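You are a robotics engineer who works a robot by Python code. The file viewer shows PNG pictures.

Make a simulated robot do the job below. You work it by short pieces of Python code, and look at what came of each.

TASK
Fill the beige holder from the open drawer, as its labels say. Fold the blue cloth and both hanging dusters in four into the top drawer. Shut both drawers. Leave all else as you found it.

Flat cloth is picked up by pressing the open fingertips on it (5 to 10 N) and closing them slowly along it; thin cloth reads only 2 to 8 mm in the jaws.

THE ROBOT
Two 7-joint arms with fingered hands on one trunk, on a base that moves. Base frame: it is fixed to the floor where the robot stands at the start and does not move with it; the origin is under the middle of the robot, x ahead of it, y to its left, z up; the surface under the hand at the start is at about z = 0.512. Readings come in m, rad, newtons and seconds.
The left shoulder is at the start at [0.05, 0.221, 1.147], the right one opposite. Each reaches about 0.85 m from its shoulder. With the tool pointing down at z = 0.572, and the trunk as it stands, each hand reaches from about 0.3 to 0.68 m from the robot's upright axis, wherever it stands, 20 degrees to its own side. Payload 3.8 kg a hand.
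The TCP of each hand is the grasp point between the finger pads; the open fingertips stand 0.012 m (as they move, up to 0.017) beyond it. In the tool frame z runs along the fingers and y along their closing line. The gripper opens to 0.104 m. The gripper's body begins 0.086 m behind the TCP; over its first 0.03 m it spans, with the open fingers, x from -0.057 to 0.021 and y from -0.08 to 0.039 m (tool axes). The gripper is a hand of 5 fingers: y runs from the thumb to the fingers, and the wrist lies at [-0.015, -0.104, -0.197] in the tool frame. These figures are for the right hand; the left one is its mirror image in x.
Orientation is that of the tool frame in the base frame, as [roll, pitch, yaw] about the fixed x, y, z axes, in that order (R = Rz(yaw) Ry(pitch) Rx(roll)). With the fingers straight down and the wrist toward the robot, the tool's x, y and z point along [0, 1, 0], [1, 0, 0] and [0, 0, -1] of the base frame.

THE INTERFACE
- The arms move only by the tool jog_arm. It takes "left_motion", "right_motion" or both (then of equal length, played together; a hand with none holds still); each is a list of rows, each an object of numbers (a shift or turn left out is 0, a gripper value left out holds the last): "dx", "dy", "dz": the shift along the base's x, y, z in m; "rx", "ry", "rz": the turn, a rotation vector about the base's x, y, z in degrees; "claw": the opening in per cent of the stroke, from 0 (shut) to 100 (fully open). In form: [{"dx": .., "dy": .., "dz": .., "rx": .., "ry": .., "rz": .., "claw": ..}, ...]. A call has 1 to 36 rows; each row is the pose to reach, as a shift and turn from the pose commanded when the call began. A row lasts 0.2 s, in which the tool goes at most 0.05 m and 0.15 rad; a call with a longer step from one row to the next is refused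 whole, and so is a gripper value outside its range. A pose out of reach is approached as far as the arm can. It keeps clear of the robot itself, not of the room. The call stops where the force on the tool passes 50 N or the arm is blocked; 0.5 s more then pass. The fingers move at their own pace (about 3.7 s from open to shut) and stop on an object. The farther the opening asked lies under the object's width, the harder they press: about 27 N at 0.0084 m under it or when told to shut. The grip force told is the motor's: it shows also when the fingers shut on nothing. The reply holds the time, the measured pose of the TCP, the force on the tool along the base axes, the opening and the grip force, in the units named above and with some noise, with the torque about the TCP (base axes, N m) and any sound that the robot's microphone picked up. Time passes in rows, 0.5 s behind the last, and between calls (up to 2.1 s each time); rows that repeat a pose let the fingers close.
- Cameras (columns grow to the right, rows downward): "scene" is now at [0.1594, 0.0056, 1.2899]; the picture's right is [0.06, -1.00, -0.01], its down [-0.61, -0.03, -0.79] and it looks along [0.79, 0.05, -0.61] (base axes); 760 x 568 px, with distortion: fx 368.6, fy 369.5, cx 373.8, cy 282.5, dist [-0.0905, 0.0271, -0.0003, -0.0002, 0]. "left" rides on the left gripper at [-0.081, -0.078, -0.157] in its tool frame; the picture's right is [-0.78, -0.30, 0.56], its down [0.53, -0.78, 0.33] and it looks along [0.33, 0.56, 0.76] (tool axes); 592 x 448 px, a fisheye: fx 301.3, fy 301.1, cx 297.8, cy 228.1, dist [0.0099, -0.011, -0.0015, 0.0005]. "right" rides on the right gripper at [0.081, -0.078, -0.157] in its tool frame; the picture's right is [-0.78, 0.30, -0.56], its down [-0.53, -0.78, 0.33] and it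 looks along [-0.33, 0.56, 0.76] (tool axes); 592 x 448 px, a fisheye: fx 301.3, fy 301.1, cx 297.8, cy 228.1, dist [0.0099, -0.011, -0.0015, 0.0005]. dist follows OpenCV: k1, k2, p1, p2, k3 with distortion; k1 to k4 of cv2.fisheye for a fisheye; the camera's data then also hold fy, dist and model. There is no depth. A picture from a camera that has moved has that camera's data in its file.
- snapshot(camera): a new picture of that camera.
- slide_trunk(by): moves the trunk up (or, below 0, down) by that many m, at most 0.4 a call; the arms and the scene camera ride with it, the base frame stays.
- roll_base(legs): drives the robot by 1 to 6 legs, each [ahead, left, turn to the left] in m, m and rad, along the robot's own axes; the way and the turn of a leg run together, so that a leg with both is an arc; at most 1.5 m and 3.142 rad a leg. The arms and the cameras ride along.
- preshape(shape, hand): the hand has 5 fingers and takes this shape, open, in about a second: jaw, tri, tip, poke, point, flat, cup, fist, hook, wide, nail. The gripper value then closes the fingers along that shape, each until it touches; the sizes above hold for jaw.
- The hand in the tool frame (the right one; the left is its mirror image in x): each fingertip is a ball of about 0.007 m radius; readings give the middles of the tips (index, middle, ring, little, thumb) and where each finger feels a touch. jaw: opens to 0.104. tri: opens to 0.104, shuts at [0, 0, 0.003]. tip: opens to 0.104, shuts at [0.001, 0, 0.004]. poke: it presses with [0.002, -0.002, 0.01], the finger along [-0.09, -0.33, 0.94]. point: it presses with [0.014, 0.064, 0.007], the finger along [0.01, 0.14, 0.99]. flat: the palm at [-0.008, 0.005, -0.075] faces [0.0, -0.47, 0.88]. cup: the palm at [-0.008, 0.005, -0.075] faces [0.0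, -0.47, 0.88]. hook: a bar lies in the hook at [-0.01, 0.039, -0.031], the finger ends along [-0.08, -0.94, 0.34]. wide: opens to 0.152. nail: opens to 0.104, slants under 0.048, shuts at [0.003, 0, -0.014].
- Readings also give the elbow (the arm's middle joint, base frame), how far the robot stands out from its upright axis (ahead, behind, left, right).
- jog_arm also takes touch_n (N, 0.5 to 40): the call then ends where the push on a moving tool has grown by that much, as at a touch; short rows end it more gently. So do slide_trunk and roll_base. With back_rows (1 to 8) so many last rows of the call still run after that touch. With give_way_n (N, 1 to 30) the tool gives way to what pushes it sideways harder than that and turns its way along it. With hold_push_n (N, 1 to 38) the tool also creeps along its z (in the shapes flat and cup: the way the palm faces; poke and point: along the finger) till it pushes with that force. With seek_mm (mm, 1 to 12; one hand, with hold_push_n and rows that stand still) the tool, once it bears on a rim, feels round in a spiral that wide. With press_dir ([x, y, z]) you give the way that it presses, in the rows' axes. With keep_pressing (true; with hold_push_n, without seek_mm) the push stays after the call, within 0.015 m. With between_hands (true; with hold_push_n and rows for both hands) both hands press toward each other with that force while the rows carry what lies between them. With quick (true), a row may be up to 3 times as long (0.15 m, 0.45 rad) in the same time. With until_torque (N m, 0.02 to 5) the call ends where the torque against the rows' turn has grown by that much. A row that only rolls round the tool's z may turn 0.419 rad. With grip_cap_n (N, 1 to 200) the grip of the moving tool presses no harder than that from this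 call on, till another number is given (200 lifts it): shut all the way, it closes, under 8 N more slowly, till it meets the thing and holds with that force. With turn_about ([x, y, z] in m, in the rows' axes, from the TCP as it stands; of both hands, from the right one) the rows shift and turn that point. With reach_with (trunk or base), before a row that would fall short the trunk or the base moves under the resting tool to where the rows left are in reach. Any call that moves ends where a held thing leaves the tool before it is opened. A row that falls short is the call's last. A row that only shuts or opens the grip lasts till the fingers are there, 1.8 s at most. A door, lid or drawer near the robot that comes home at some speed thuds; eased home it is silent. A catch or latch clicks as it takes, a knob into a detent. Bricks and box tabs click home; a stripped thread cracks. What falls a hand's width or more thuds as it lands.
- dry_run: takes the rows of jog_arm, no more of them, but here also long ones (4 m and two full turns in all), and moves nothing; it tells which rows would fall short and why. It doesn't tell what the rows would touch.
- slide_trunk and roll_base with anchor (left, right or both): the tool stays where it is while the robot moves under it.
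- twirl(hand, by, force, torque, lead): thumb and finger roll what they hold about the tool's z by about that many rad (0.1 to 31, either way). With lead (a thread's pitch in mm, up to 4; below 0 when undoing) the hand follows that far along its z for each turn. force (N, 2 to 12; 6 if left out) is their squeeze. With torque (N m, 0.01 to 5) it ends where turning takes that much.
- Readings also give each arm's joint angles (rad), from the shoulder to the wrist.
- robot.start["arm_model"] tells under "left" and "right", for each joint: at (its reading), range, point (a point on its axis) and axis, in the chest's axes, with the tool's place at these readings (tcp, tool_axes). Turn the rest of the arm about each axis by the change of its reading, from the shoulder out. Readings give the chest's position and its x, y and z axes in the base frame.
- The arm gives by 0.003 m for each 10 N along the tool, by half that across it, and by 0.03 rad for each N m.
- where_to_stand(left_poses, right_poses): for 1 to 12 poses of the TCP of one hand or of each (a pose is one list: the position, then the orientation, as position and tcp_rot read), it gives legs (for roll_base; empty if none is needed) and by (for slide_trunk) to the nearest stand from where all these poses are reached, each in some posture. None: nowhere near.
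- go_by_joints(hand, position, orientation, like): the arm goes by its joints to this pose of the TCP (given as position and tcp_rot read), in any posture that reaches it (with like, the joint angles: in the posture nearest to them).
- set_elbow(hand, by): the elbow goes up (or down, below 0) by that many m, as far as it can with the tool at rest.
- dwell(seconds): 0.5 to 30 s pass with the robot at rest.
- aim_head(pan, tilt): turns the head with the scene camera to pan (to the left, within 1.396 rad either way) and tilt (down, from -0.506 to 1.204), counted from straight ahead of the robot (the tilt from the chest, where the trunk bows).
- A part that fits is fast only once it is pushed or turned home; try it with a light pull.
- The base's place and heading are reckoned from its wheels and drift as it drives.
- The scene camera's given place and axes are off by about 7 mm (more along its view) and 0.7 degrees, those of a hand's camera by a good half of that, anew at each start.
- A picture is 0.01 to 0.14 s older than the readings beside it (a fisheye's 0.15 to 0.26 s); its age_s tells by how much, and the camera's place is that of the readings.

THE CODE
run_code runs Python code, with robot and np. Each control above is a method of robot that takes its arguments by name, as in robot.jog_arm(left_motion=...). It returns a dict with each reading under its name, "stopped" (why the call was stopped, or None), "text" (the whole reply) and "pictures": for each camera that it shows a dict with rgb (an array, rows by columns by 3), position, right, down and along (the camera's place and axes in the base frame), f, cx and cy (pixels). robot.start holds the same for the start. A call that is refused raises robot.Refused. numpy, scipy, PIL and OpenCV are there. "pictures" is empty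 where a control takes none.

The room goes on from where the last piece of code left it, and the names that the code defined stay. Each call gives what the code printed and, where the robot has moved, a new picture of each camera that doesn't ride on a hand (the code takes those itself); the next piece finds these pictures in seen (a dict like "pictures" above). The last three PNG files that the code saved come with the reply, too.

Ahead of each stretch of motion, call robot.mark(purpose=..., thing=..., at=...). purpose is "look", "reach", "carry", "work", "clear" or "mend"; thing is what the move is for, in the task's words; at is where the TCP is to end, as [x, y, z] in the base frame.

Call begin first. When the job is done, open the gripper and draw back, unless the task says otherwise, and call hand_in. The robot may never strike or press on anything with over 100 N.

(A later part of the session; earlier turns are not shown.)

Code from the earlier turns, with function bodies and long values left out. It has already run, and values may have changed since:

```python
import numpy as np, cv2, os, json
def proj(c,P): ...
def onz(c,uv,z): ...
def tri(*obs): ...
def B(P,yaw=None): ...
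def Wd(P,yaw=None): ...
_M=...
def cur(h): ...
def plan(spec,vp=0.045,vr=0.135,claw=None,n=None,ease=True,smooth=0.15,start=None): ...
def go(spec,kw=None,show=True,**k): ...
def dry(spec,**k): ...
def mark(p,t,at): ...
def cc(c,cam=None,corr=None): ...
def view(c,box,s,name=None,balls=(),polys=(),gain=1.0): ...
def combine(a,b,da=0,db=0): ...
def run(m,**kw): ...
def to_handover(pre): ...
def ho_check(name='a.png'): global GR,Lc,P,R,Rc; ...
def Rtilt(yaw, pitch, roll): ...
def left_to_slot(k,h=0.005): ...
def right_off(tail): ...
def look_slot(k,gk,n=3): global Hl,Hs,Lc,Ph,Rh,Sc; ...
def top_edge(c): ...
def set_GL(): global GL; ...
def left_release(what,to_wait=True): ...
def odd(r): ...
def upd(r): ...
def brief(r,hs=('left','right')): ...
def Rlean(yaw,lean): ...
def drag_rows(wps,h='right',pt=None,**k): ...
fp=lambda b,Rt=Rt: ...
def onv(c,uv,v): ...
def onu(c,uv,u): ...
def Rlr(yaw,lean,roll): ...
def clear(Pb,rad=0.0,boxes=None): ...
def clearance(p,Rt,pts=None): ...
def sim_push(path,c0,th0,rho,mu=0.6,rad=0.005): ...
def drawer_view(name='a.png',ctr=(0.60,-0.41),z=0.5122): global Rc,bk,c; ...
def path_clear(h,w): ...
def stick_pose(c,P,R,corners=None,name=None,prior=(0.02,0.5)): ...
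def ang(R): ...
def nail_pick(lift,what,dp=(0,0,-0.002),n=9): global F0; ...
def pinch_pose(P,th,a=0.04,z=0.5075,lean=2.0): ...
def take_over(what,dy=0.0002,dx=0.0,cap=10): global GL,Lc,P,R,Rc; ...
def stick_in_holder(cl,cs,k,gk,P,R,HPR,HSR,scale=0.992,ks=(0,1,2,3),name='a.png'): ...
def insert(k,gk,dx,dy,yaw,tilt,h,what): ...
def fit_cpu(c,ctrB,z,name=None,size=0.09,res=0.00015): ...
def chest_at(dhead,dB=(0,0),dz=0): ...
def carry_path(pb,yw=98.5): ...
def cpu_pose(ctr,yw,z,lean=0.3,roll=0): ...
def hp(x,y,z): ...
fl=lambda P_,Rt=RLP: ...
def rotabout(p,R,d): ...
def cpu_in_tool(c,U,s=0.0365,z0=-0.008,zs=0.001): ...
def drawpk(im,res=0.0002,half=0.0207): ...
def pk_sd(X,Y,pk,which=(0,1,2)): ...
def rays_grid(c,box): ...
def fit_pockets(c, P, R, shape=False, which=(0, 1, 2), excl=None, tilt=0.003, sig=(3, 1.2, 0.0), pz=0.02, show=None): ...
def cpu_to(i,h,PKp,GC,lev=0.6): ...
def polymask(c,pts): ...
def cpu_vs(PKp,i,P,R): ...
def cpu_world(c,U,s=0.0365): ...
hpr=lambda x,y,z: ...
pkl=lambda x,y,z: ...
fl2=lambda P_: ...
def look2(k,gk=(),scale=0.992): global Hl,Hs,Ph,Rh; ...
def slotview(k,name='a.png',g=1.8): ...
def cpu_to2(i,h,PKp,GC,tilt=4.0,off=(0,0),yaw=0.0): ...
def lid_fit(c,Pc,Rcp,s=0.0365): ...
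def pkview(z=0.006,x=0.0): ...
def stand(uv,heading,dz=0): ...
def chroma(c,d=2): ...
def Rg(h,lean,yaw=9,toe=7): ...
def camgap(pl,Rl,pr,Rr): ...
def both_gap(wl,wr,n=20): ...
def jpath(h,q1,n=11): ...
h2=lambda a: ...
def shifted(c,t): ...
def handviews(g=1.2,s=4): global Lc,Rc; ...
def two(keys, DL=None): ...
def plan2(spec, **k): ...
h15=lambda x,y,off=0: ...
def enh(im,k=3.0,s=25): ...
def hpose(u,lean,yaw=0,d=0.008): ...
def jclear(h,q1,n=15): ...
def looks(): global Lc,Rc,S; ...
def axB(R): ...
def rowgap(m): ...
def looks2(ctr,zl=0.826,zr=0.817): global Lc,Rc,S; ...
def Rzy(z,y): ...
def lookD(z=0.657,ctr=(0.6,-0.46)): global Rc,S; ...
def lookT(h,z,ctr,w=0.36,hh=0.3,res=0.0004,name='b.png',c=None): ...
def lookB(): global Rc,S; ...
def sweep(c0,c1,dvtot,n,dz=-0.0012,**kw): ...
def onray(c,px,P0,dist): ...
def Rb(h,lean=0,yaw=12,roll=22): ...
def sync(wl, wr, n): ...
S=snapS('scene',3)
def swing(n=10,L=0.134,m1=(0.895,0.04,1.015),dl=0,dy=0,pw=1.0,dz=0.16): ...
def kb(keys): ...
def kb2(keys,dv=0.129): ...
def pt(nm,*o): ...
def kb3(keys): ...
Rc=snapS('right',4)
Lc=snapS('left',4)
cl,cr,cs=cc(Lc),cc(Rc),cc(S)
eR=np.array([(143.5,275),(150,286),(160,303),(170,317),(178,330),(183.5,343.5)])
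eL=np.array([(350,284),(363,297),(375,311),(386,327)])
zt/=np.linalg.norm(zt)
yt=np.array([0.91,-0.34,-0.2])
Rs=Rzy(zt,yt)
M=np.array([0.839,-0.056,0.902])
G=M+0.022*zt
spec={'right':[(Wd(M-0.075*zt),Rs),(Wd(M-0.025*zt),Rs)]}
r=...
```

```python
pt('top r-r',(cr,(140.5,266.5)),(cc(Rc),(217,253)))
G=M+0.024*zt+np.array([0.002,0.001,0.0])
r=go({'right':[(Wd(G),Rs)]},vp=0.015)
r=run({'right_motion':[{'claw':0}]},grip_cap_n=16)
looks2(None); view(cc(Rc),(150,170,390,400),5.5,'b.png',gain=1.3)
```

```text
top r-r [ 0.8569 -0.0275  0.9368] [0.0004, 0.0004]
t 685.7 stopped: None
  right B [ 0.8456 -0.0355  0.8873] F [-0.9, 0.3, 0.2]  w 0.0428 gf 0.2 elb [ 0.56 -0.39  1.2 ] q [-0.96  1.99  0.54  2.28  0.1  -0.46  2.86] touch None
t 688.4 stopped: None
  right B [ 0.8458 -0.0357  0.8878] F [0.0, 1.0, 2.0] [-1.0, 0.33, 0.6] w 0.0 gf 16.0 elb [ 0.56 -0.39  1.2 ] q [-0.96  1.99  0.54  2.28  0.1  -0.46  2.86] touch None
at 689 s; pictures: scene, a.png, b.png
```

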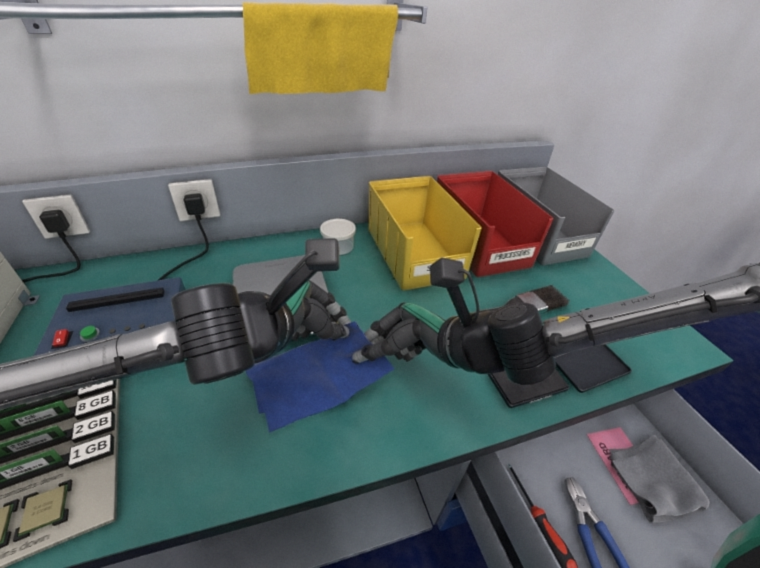

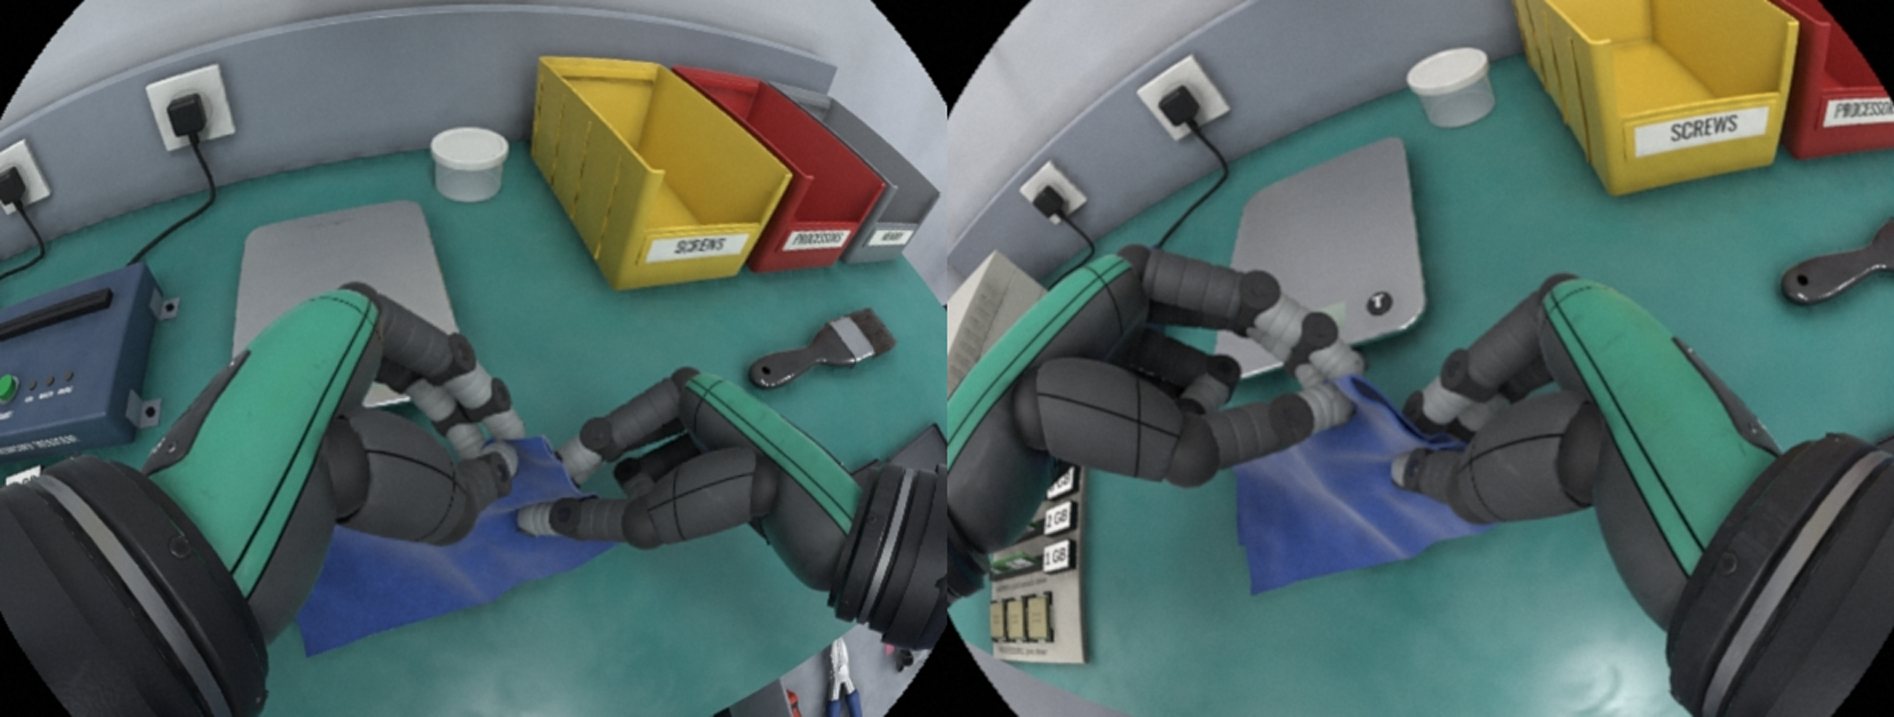

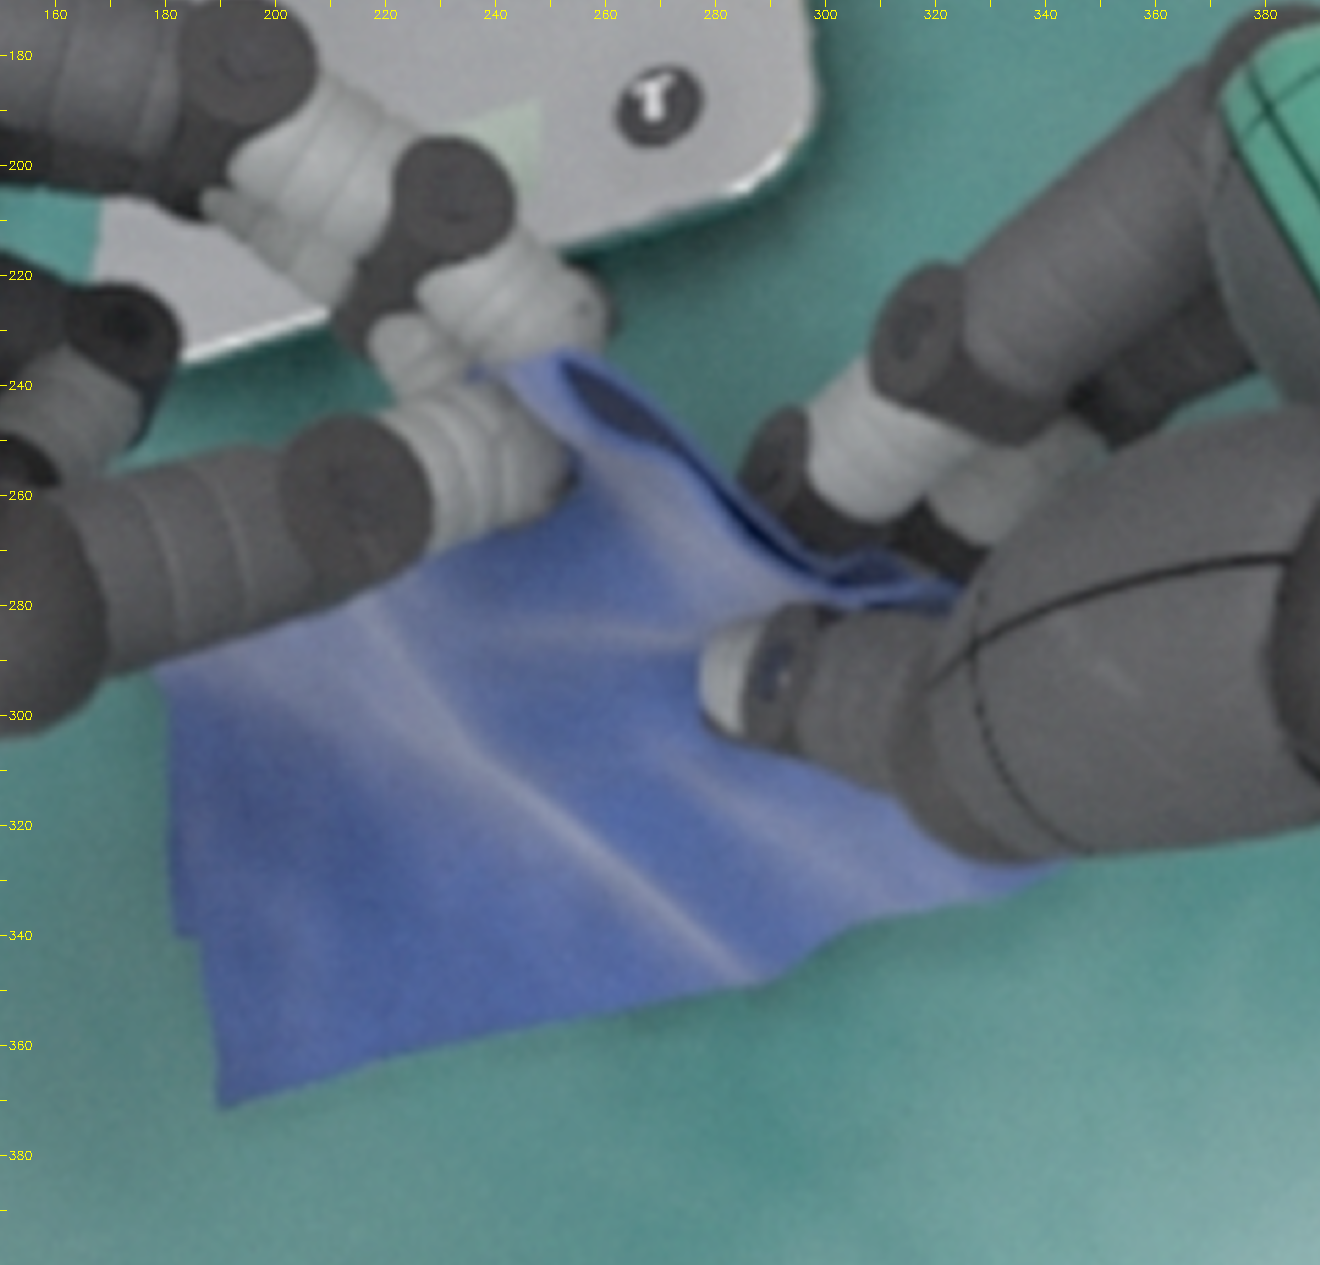

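```python
mark('clear','blue cloth',Wd([0.85,0.2,1.03])); r=run({'left_motion':[{'claw':24}]})
pl=B(cur('left')[0]); Rl=cur('left')[1]; zl=axB(Rl)[2]
a=plan({'left':[(Wd(pl-0.04*zl),Rl),(Wd([0.86,0.11,1.0]),Rlr(-4,10,32)),(Wd([0.86,0.24,1.05]),Rlr(-10,22,22))]},vp=0.04,claw={'left':44})
b=plan({'right':[(Wd([0.845,-0.02,0.94]),Rlr(-12,-3,-36)),(Wd([0.84,-0.005,1.0]),Rlr(-4,0,-18)),(Wd([0.83,-0.02,1.04]),Rlr(0,0,-4))]},vp=0.03)
print(axB(Rs),axB(Rlr(-12,-3,-36)))
m=combine(a,b,0,3); print(len(m['left_motion']),np.round(rowgap(m),3)); print(robot.dry_run(**m)['text'])
```

```text
t 690.1 stopped: None
  left B [ 0.8655 -0.0117  0.9301] F [-0.3, 0.0, -1.0] [-0.65, -0.17, -1.56] w 0.0246 gf 0.1 elb [0.69 0.44 1.09] q [ 1.43  0.55 -1.55  2.    0.58 -1.    1.96] touch None
[[ 0.36  0.52  0.77]
 [ 0.92 -0.34 -0.2 ]
 [ 0.16  0.78 -0.6 ]] [[ 0.2   0.78  0.59]
 [ 0.98 -0.21 -0.05]
 [ 0.08  0.58 -0.81]]
12 [0.075 0.109 0.141 0.167 0.183 0.187 0.192 0.191 0.18  0.164 0.154 0.149]
every row is in reach
left fingertips at the last pose, as now bent (base frame): [[0.818, 0.388, 1.057], [0.82, 0.405, 1.05], [0.776, 0.442, 1.085], [0.774, 0.454, 1.087], [0.78, 0.397, 1.039]]
right fingertips at the last pose, as now bent (base frame): [[0.82, 0.146, 1.037], [0.822, 0.128, 1.035], [0.82, 0.108, 1.104], [0.821, 0.095, 1.108], [0.811, 0.136, 1.036]]
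at 690 s; pictures: scene
```

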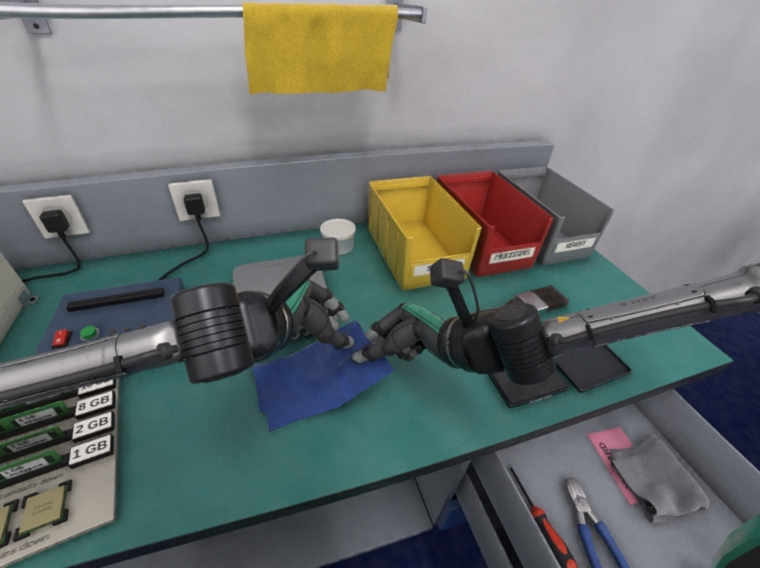

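```python
mark('carry','blue cloth',Wd([0.83,-0.02,1.04])); r=run(m)
looks2(None); view(S,(220,200,460,440),6,'b.png',gain=1.3)
```

```text
t 693.5 stopped: None
  left B [0.86   0.2398 1.0496] F [-0.6, -0.1, -0.4]  w 0.044 gf 0.1 elb [0.49 0.6  1.16] q [ 1.69  1.47 -1.49  2.38  1.03 -0.65  1.08] touch None
  right B [ 0.8299 -0.0204  1.0406] F [-0.8, -0.4, -0.6]  w 0.0 gf 15.7 elb [ 0.55 -0.29  1.38] q [-0.24  2.53  0.62  2.28  1.56 -0.78  1.51] touch None
at 695 s; pictures: scene, a.png, b.png
```

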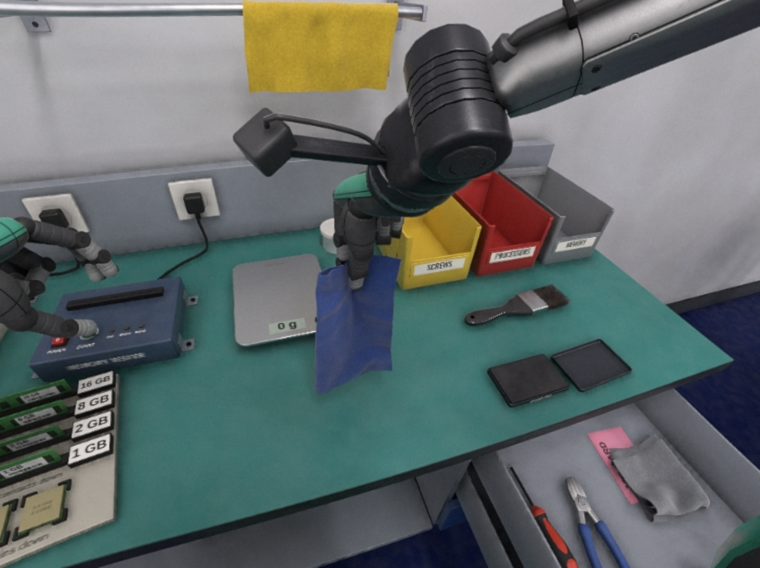

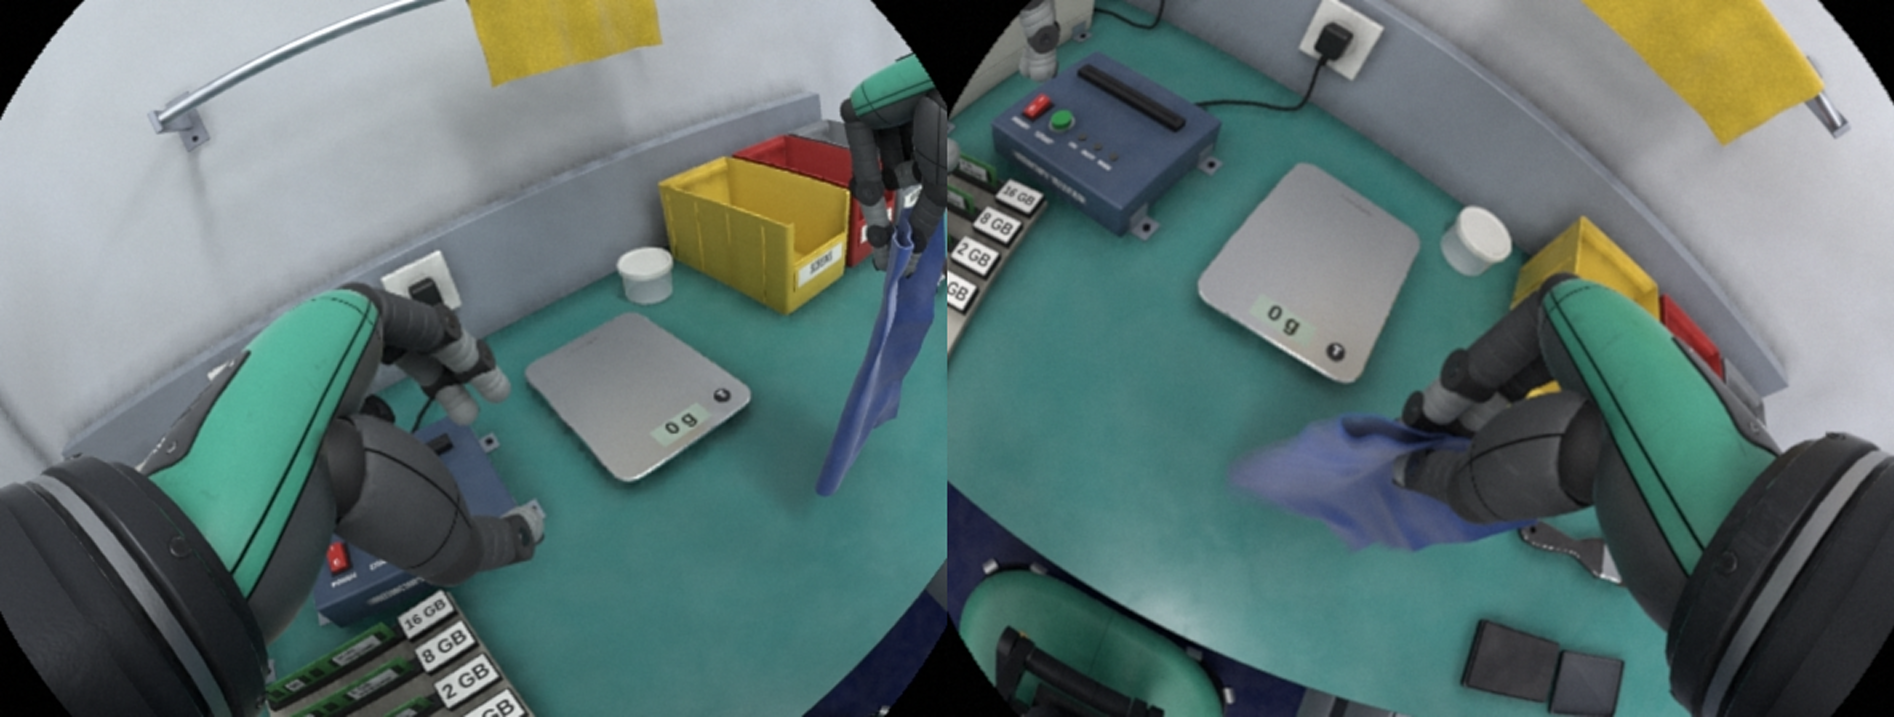

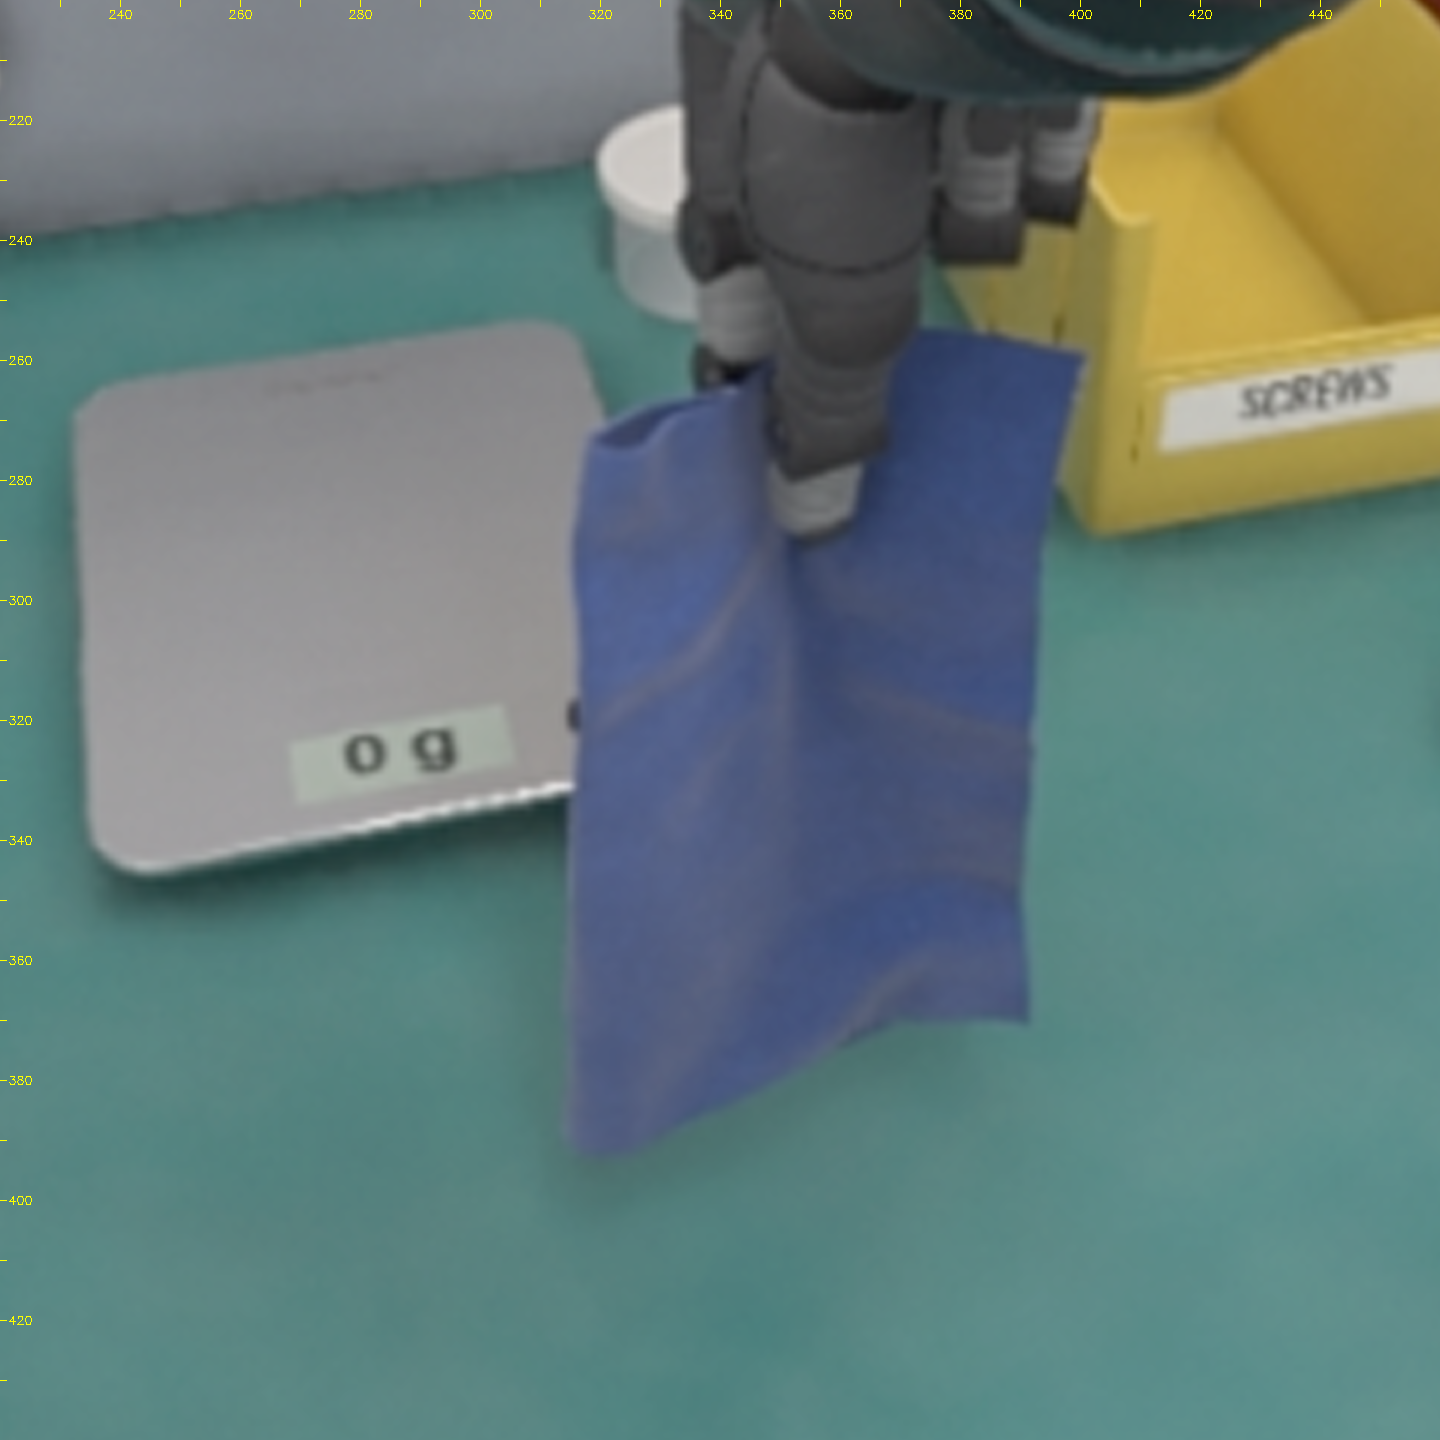

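```python
cl,cr,cs=cc(Lc),cc(Rc),cc(S)
pt('fold bottom',(cl,(515.5,308.5)),(cs,(319,392.5))); pt('free bottom',(cl,(561,261.5)),(cs,(391.5,370.5))); pt('fold top',(cl,(565.5,156)),(cs,(318.5,274)))
carry=[([0.79,-0.14,1.055],(15,-3,-2)),([0.70,-0.30,1.045],(40,-5,0)),([0.58,-0.43,0.98],(70,-5,0)),([0.50,-0.475,0.90],(88,-5,0))]
lay=[([0.487,-0.478,0.835],(90,-5,0)),([0.487,-0.51,0.795],(90,-8,0)),([0.487,-0.555,0.755],(90,-14,0)),([0.487,-0.545,0.72],(90,-22,0)),([0.487,-0.505,0.685],(90,-28,0))]
W=lambda L:[(Wd(p),Rlr(*a)) for p,a in L]
dry({'right':W(carry)}); dry({'right':W(carry+lay)})
```

```text
fold bottom [0.8201 0.0322 0.8645] [0.0047, 0.0047]
free bottom [ 0.8163 -0.0678  0.8789] [0.0021, 0.0021]
fold top [0.8094 0.0231 1.0709] [0.0008, 0.0008]
16 rows: every row is in reach
right fingertips at the last pose, as now bent (base frame): [[0.572, -0.37, 0.895], [0.59, -0.368, 0.895], [0.605, -0.366, 0.966], [0.617, -0.364, 0.971], [0.582, -0.38, 0.896]]
22 rows: every row is in reach
right fingertips at the last pose, as now bent (base frame): [[0.565, -0.404, 0.68], [0.583, -0.402, 0.679], [0.593, -0.372, 0.745], [0.604, -0.368, 0.75], [0.575, -0.412, 0.685]]
at 695 s; pictures: scene
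```

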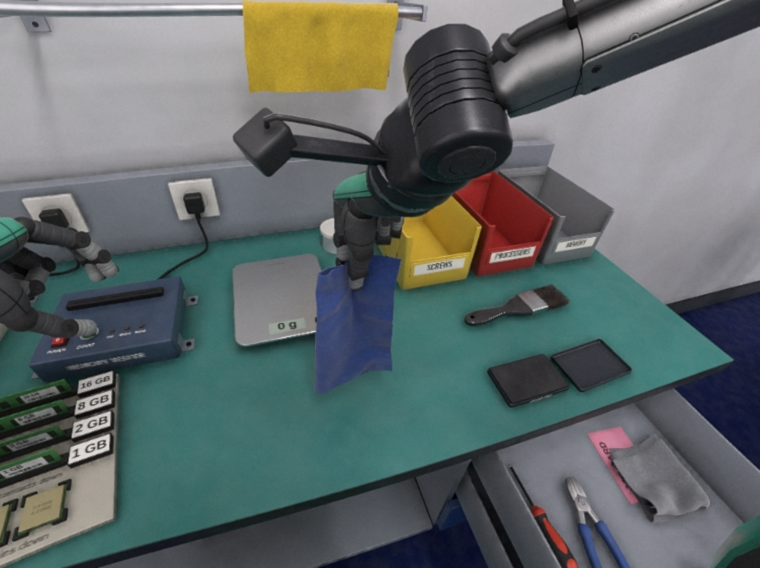

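```python
mark('carry','blue cloth',Wd([0.487,-0.505,0.685])); r=go({'right':W(carry)},vp=0.04)
lookD(0.657,(0.55,-0.46))
```

```text
t 698.6 stopped: None
  right B [ 0.4987 -0.4751  0.8992] F [-1.3, -1.4, -1.5]  w 0.0 gf 16.2 elb [ 0.26 -0.35  1.06] q [-0.97  0.74  1.34  1.77  1.76 -2.01 -2.  ] touch None
at 700 s; pictures: scene, a.png, b.png
```

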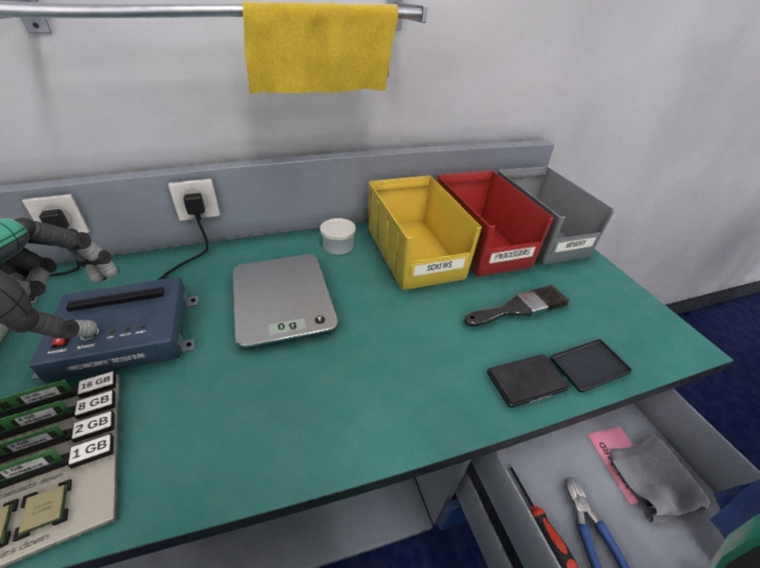

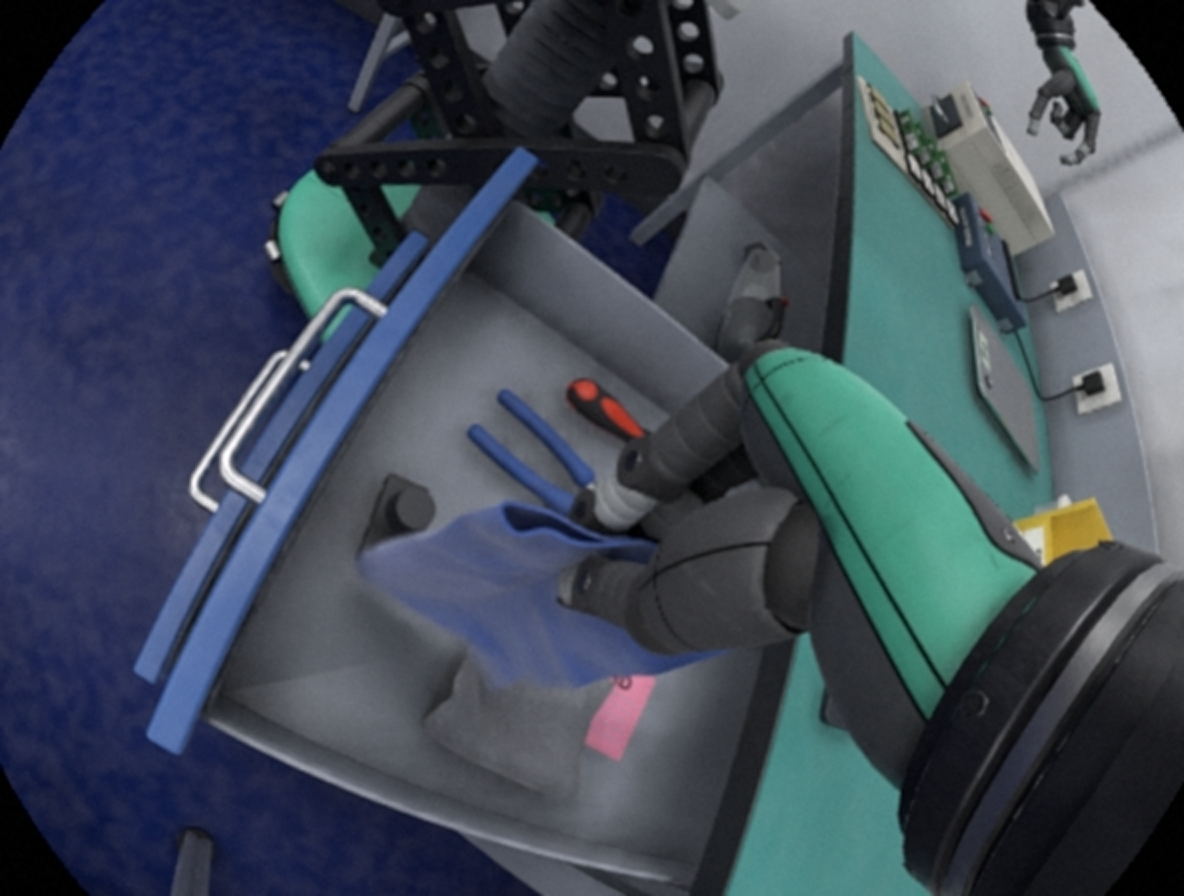

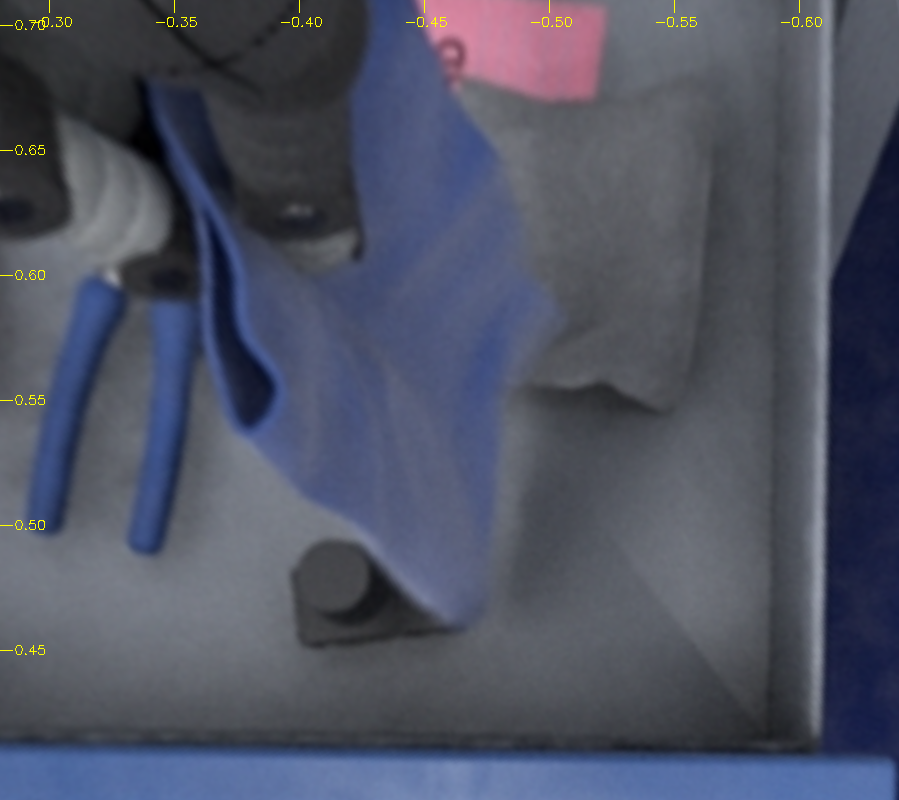

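```python
cr=cc(Rc); view(cr,(160,220,380,420),6,'a.png',gain=1.4)
p=B(cur('right')[0])
for nm,px,dz in [('fold corner',(181,286),0.176),('mid',(226,318),0.168),('free corner',(252,345),0.162)]:
    print(nm,(B(onz(cr,px,p[2]-dz))-p).round(3))
print(_M['right']['rg'].round(2).tolist())
```

```text
fold corner [-0.04  -0.007 -0.176]
mid [ 0.021 -0.018 -0.168]
free corner [ 0.06  -0.035 -0.162]
[[-1.15, 2.97], [-0.4, 2.57], [-2.57, 2.57], [0.03, 2.51], [-2.86, 2.86], [-2.01, 2.01], [-3.0, 3.0]]
at 700 s; pictures: a.png
```

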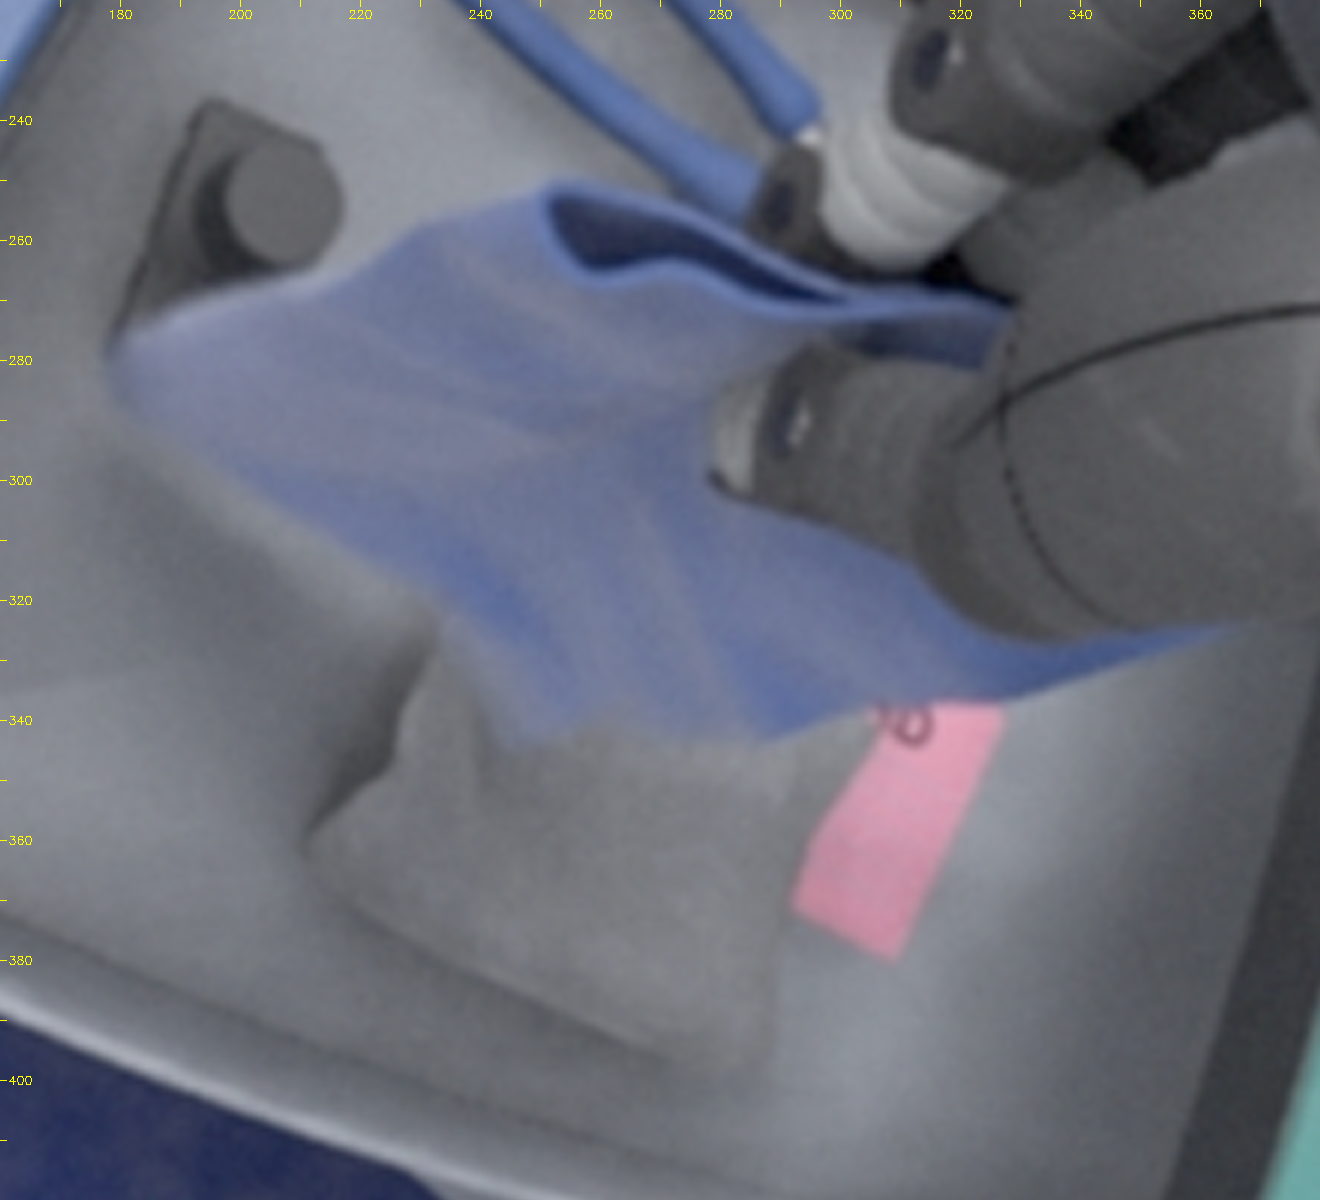

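```python
lay=[([0.575,-0.44,0.888],(95,-6,0)),([0.60,-0.437,0.853],(98,-7,0)),([0.601,-0.466,0.826],(96,-9,0)),([0.602,-0.51,0.796],(93,-12,0)),([0.602,-0.556,0.768],(90,-15,0))]
back=[([0.602,-0.548,0.738],(90,-20,0)),([0.602,-0.52,0.715],(90,-25,0)),([0.602,-0.482,0.698],(90,-30,0))]
r1=dry({'right':W(lay)},vp=0.02); r2=dry({'right':W(lay+back)},vp=0.02)
if r2['text'].startswith('every row'):
    mark('work','blue cloth',Wd(lay[-1][0])); r=go({'right':W(lay)},vp=0.02)
    lookD(0.674,(0.6,-0.48)); view(cc(S),(560,380,760,568),6,'c.png',gain=1.3)
```

```text
15 rows: every row is in reach
right fingertips at the last pose, as now bent (base frame): [[0.689, -0.431, 0.764], [0.707, -0.429, 0.763], [0.719, -0.414, 0.833], [0.731, -0.411, 0.838], [0.699, -0.44, 0.767]]
21 rows: every row is in reach
right fingertips at the last pose, as now bent (base frame): [[0.675, -0.36, 0.694], [0.693, -0.358, 0.693], [0.702, -0.325, 0.758], [0.714, -0.321, 0.762], [0.685, -0.368, 0.699]]
t 703.6 stopped: None
  right B [ 0.6031 -0.5564  0.7691] F [-1.1, -1.2, -1.2]  w 0.0 gf 15.8 elb [ 0.37 -0.41  1.08] q [-0.75  1.15  0.74  1.26  1.69 -1.54 -2.2 ] touch None
at 704 s; pictures: scene, a.png, b.png, c.png
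```

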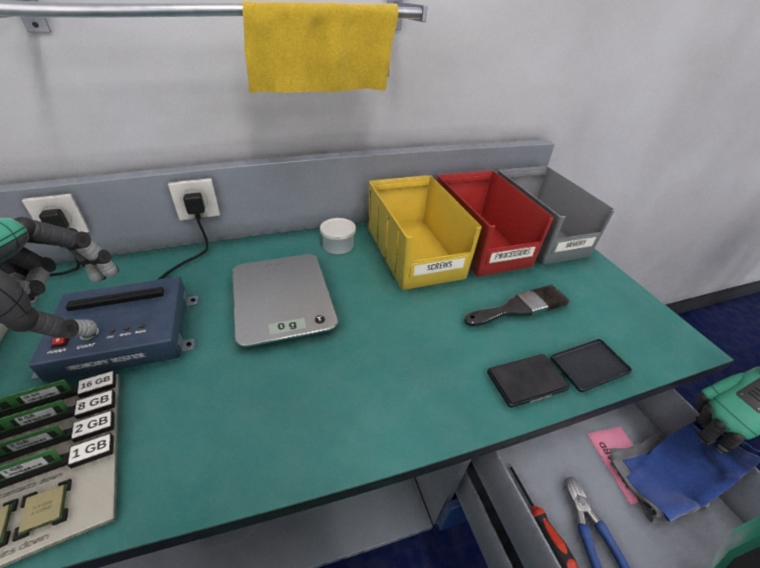

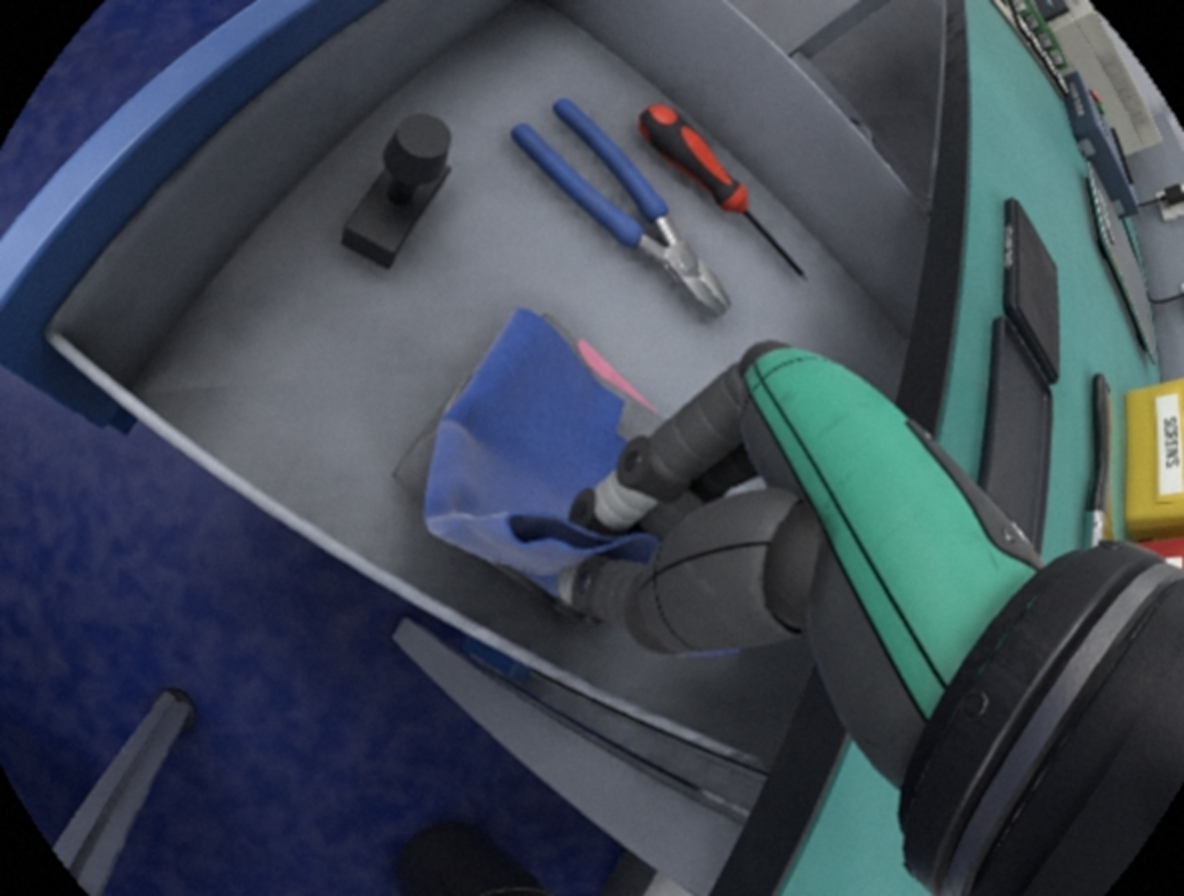

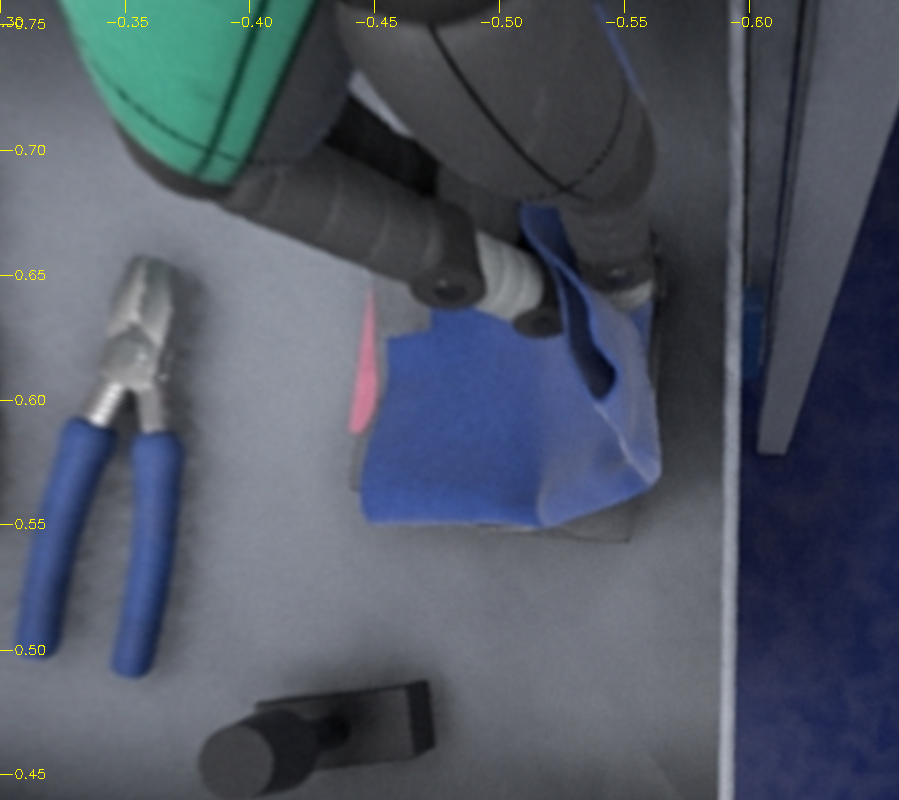

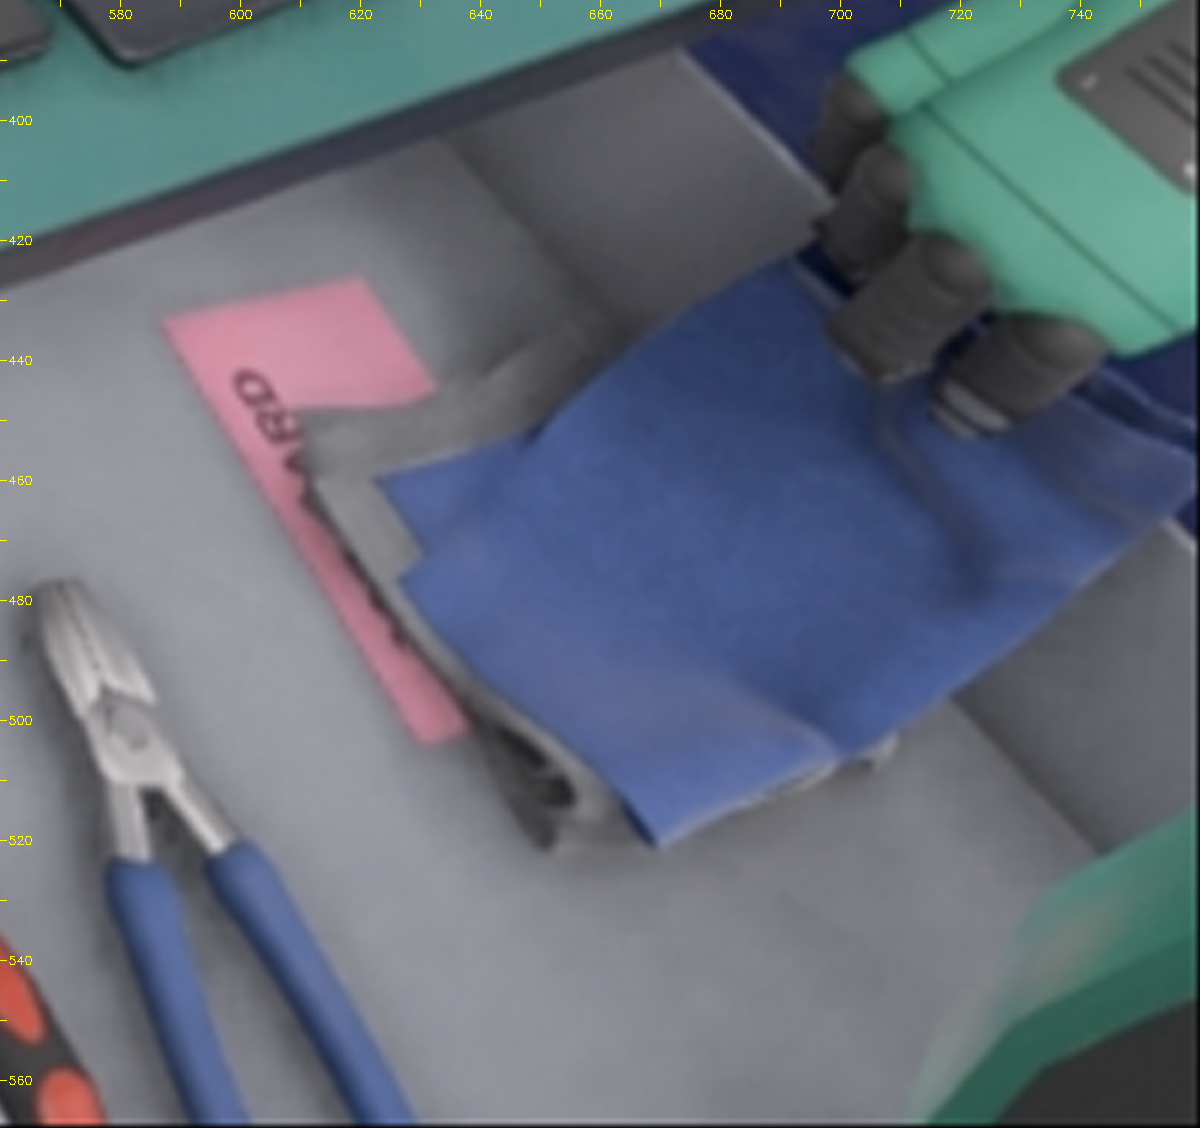

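```python
back=[([0.601,-0.553,0.745],(89,-20,0)),([0.60,-0.527,0.724],(87,-26,0)),([0.598,-0.489,0.707],(86,-33,0))]
r2=dry({'right':W(back)},vp=0.015)
if r2['text'].startswith('every row'):
    mark('work','blue cloth',Wd(back[-1][0])); r=go({'right':W(back)},vp=0.015,kw=dict(touch_n=5))
    lookD(0.69,(0.6,-0.48)); view(cc(S),(560,380,760,568),6,'c.png',gain=1.3)
```

```text
8 rows: every row is in reach
right fingertips at the last pose, as now bent (base frame): [[0.672, -0.367, 0.701], [0.69, -0.366, 0.701], [0.7, -0.331, 0.764], [0.712, -0.327, 0.769], [0.681, -0.374, 0.707]]
t 707.9 stopped: None
  right B [ 0.5986 -0.4881  0.7065] F [-0.1, -0.1, 0.2]  w 0.0 gf 15.6 elb [ 0.32 -0.38  1.05] q [-0.85  0.96  0.63  1.75  1.21 -1.23 -1.72] touch None
at 708 s; pictures: scene, a.png, b.png, c.png
```

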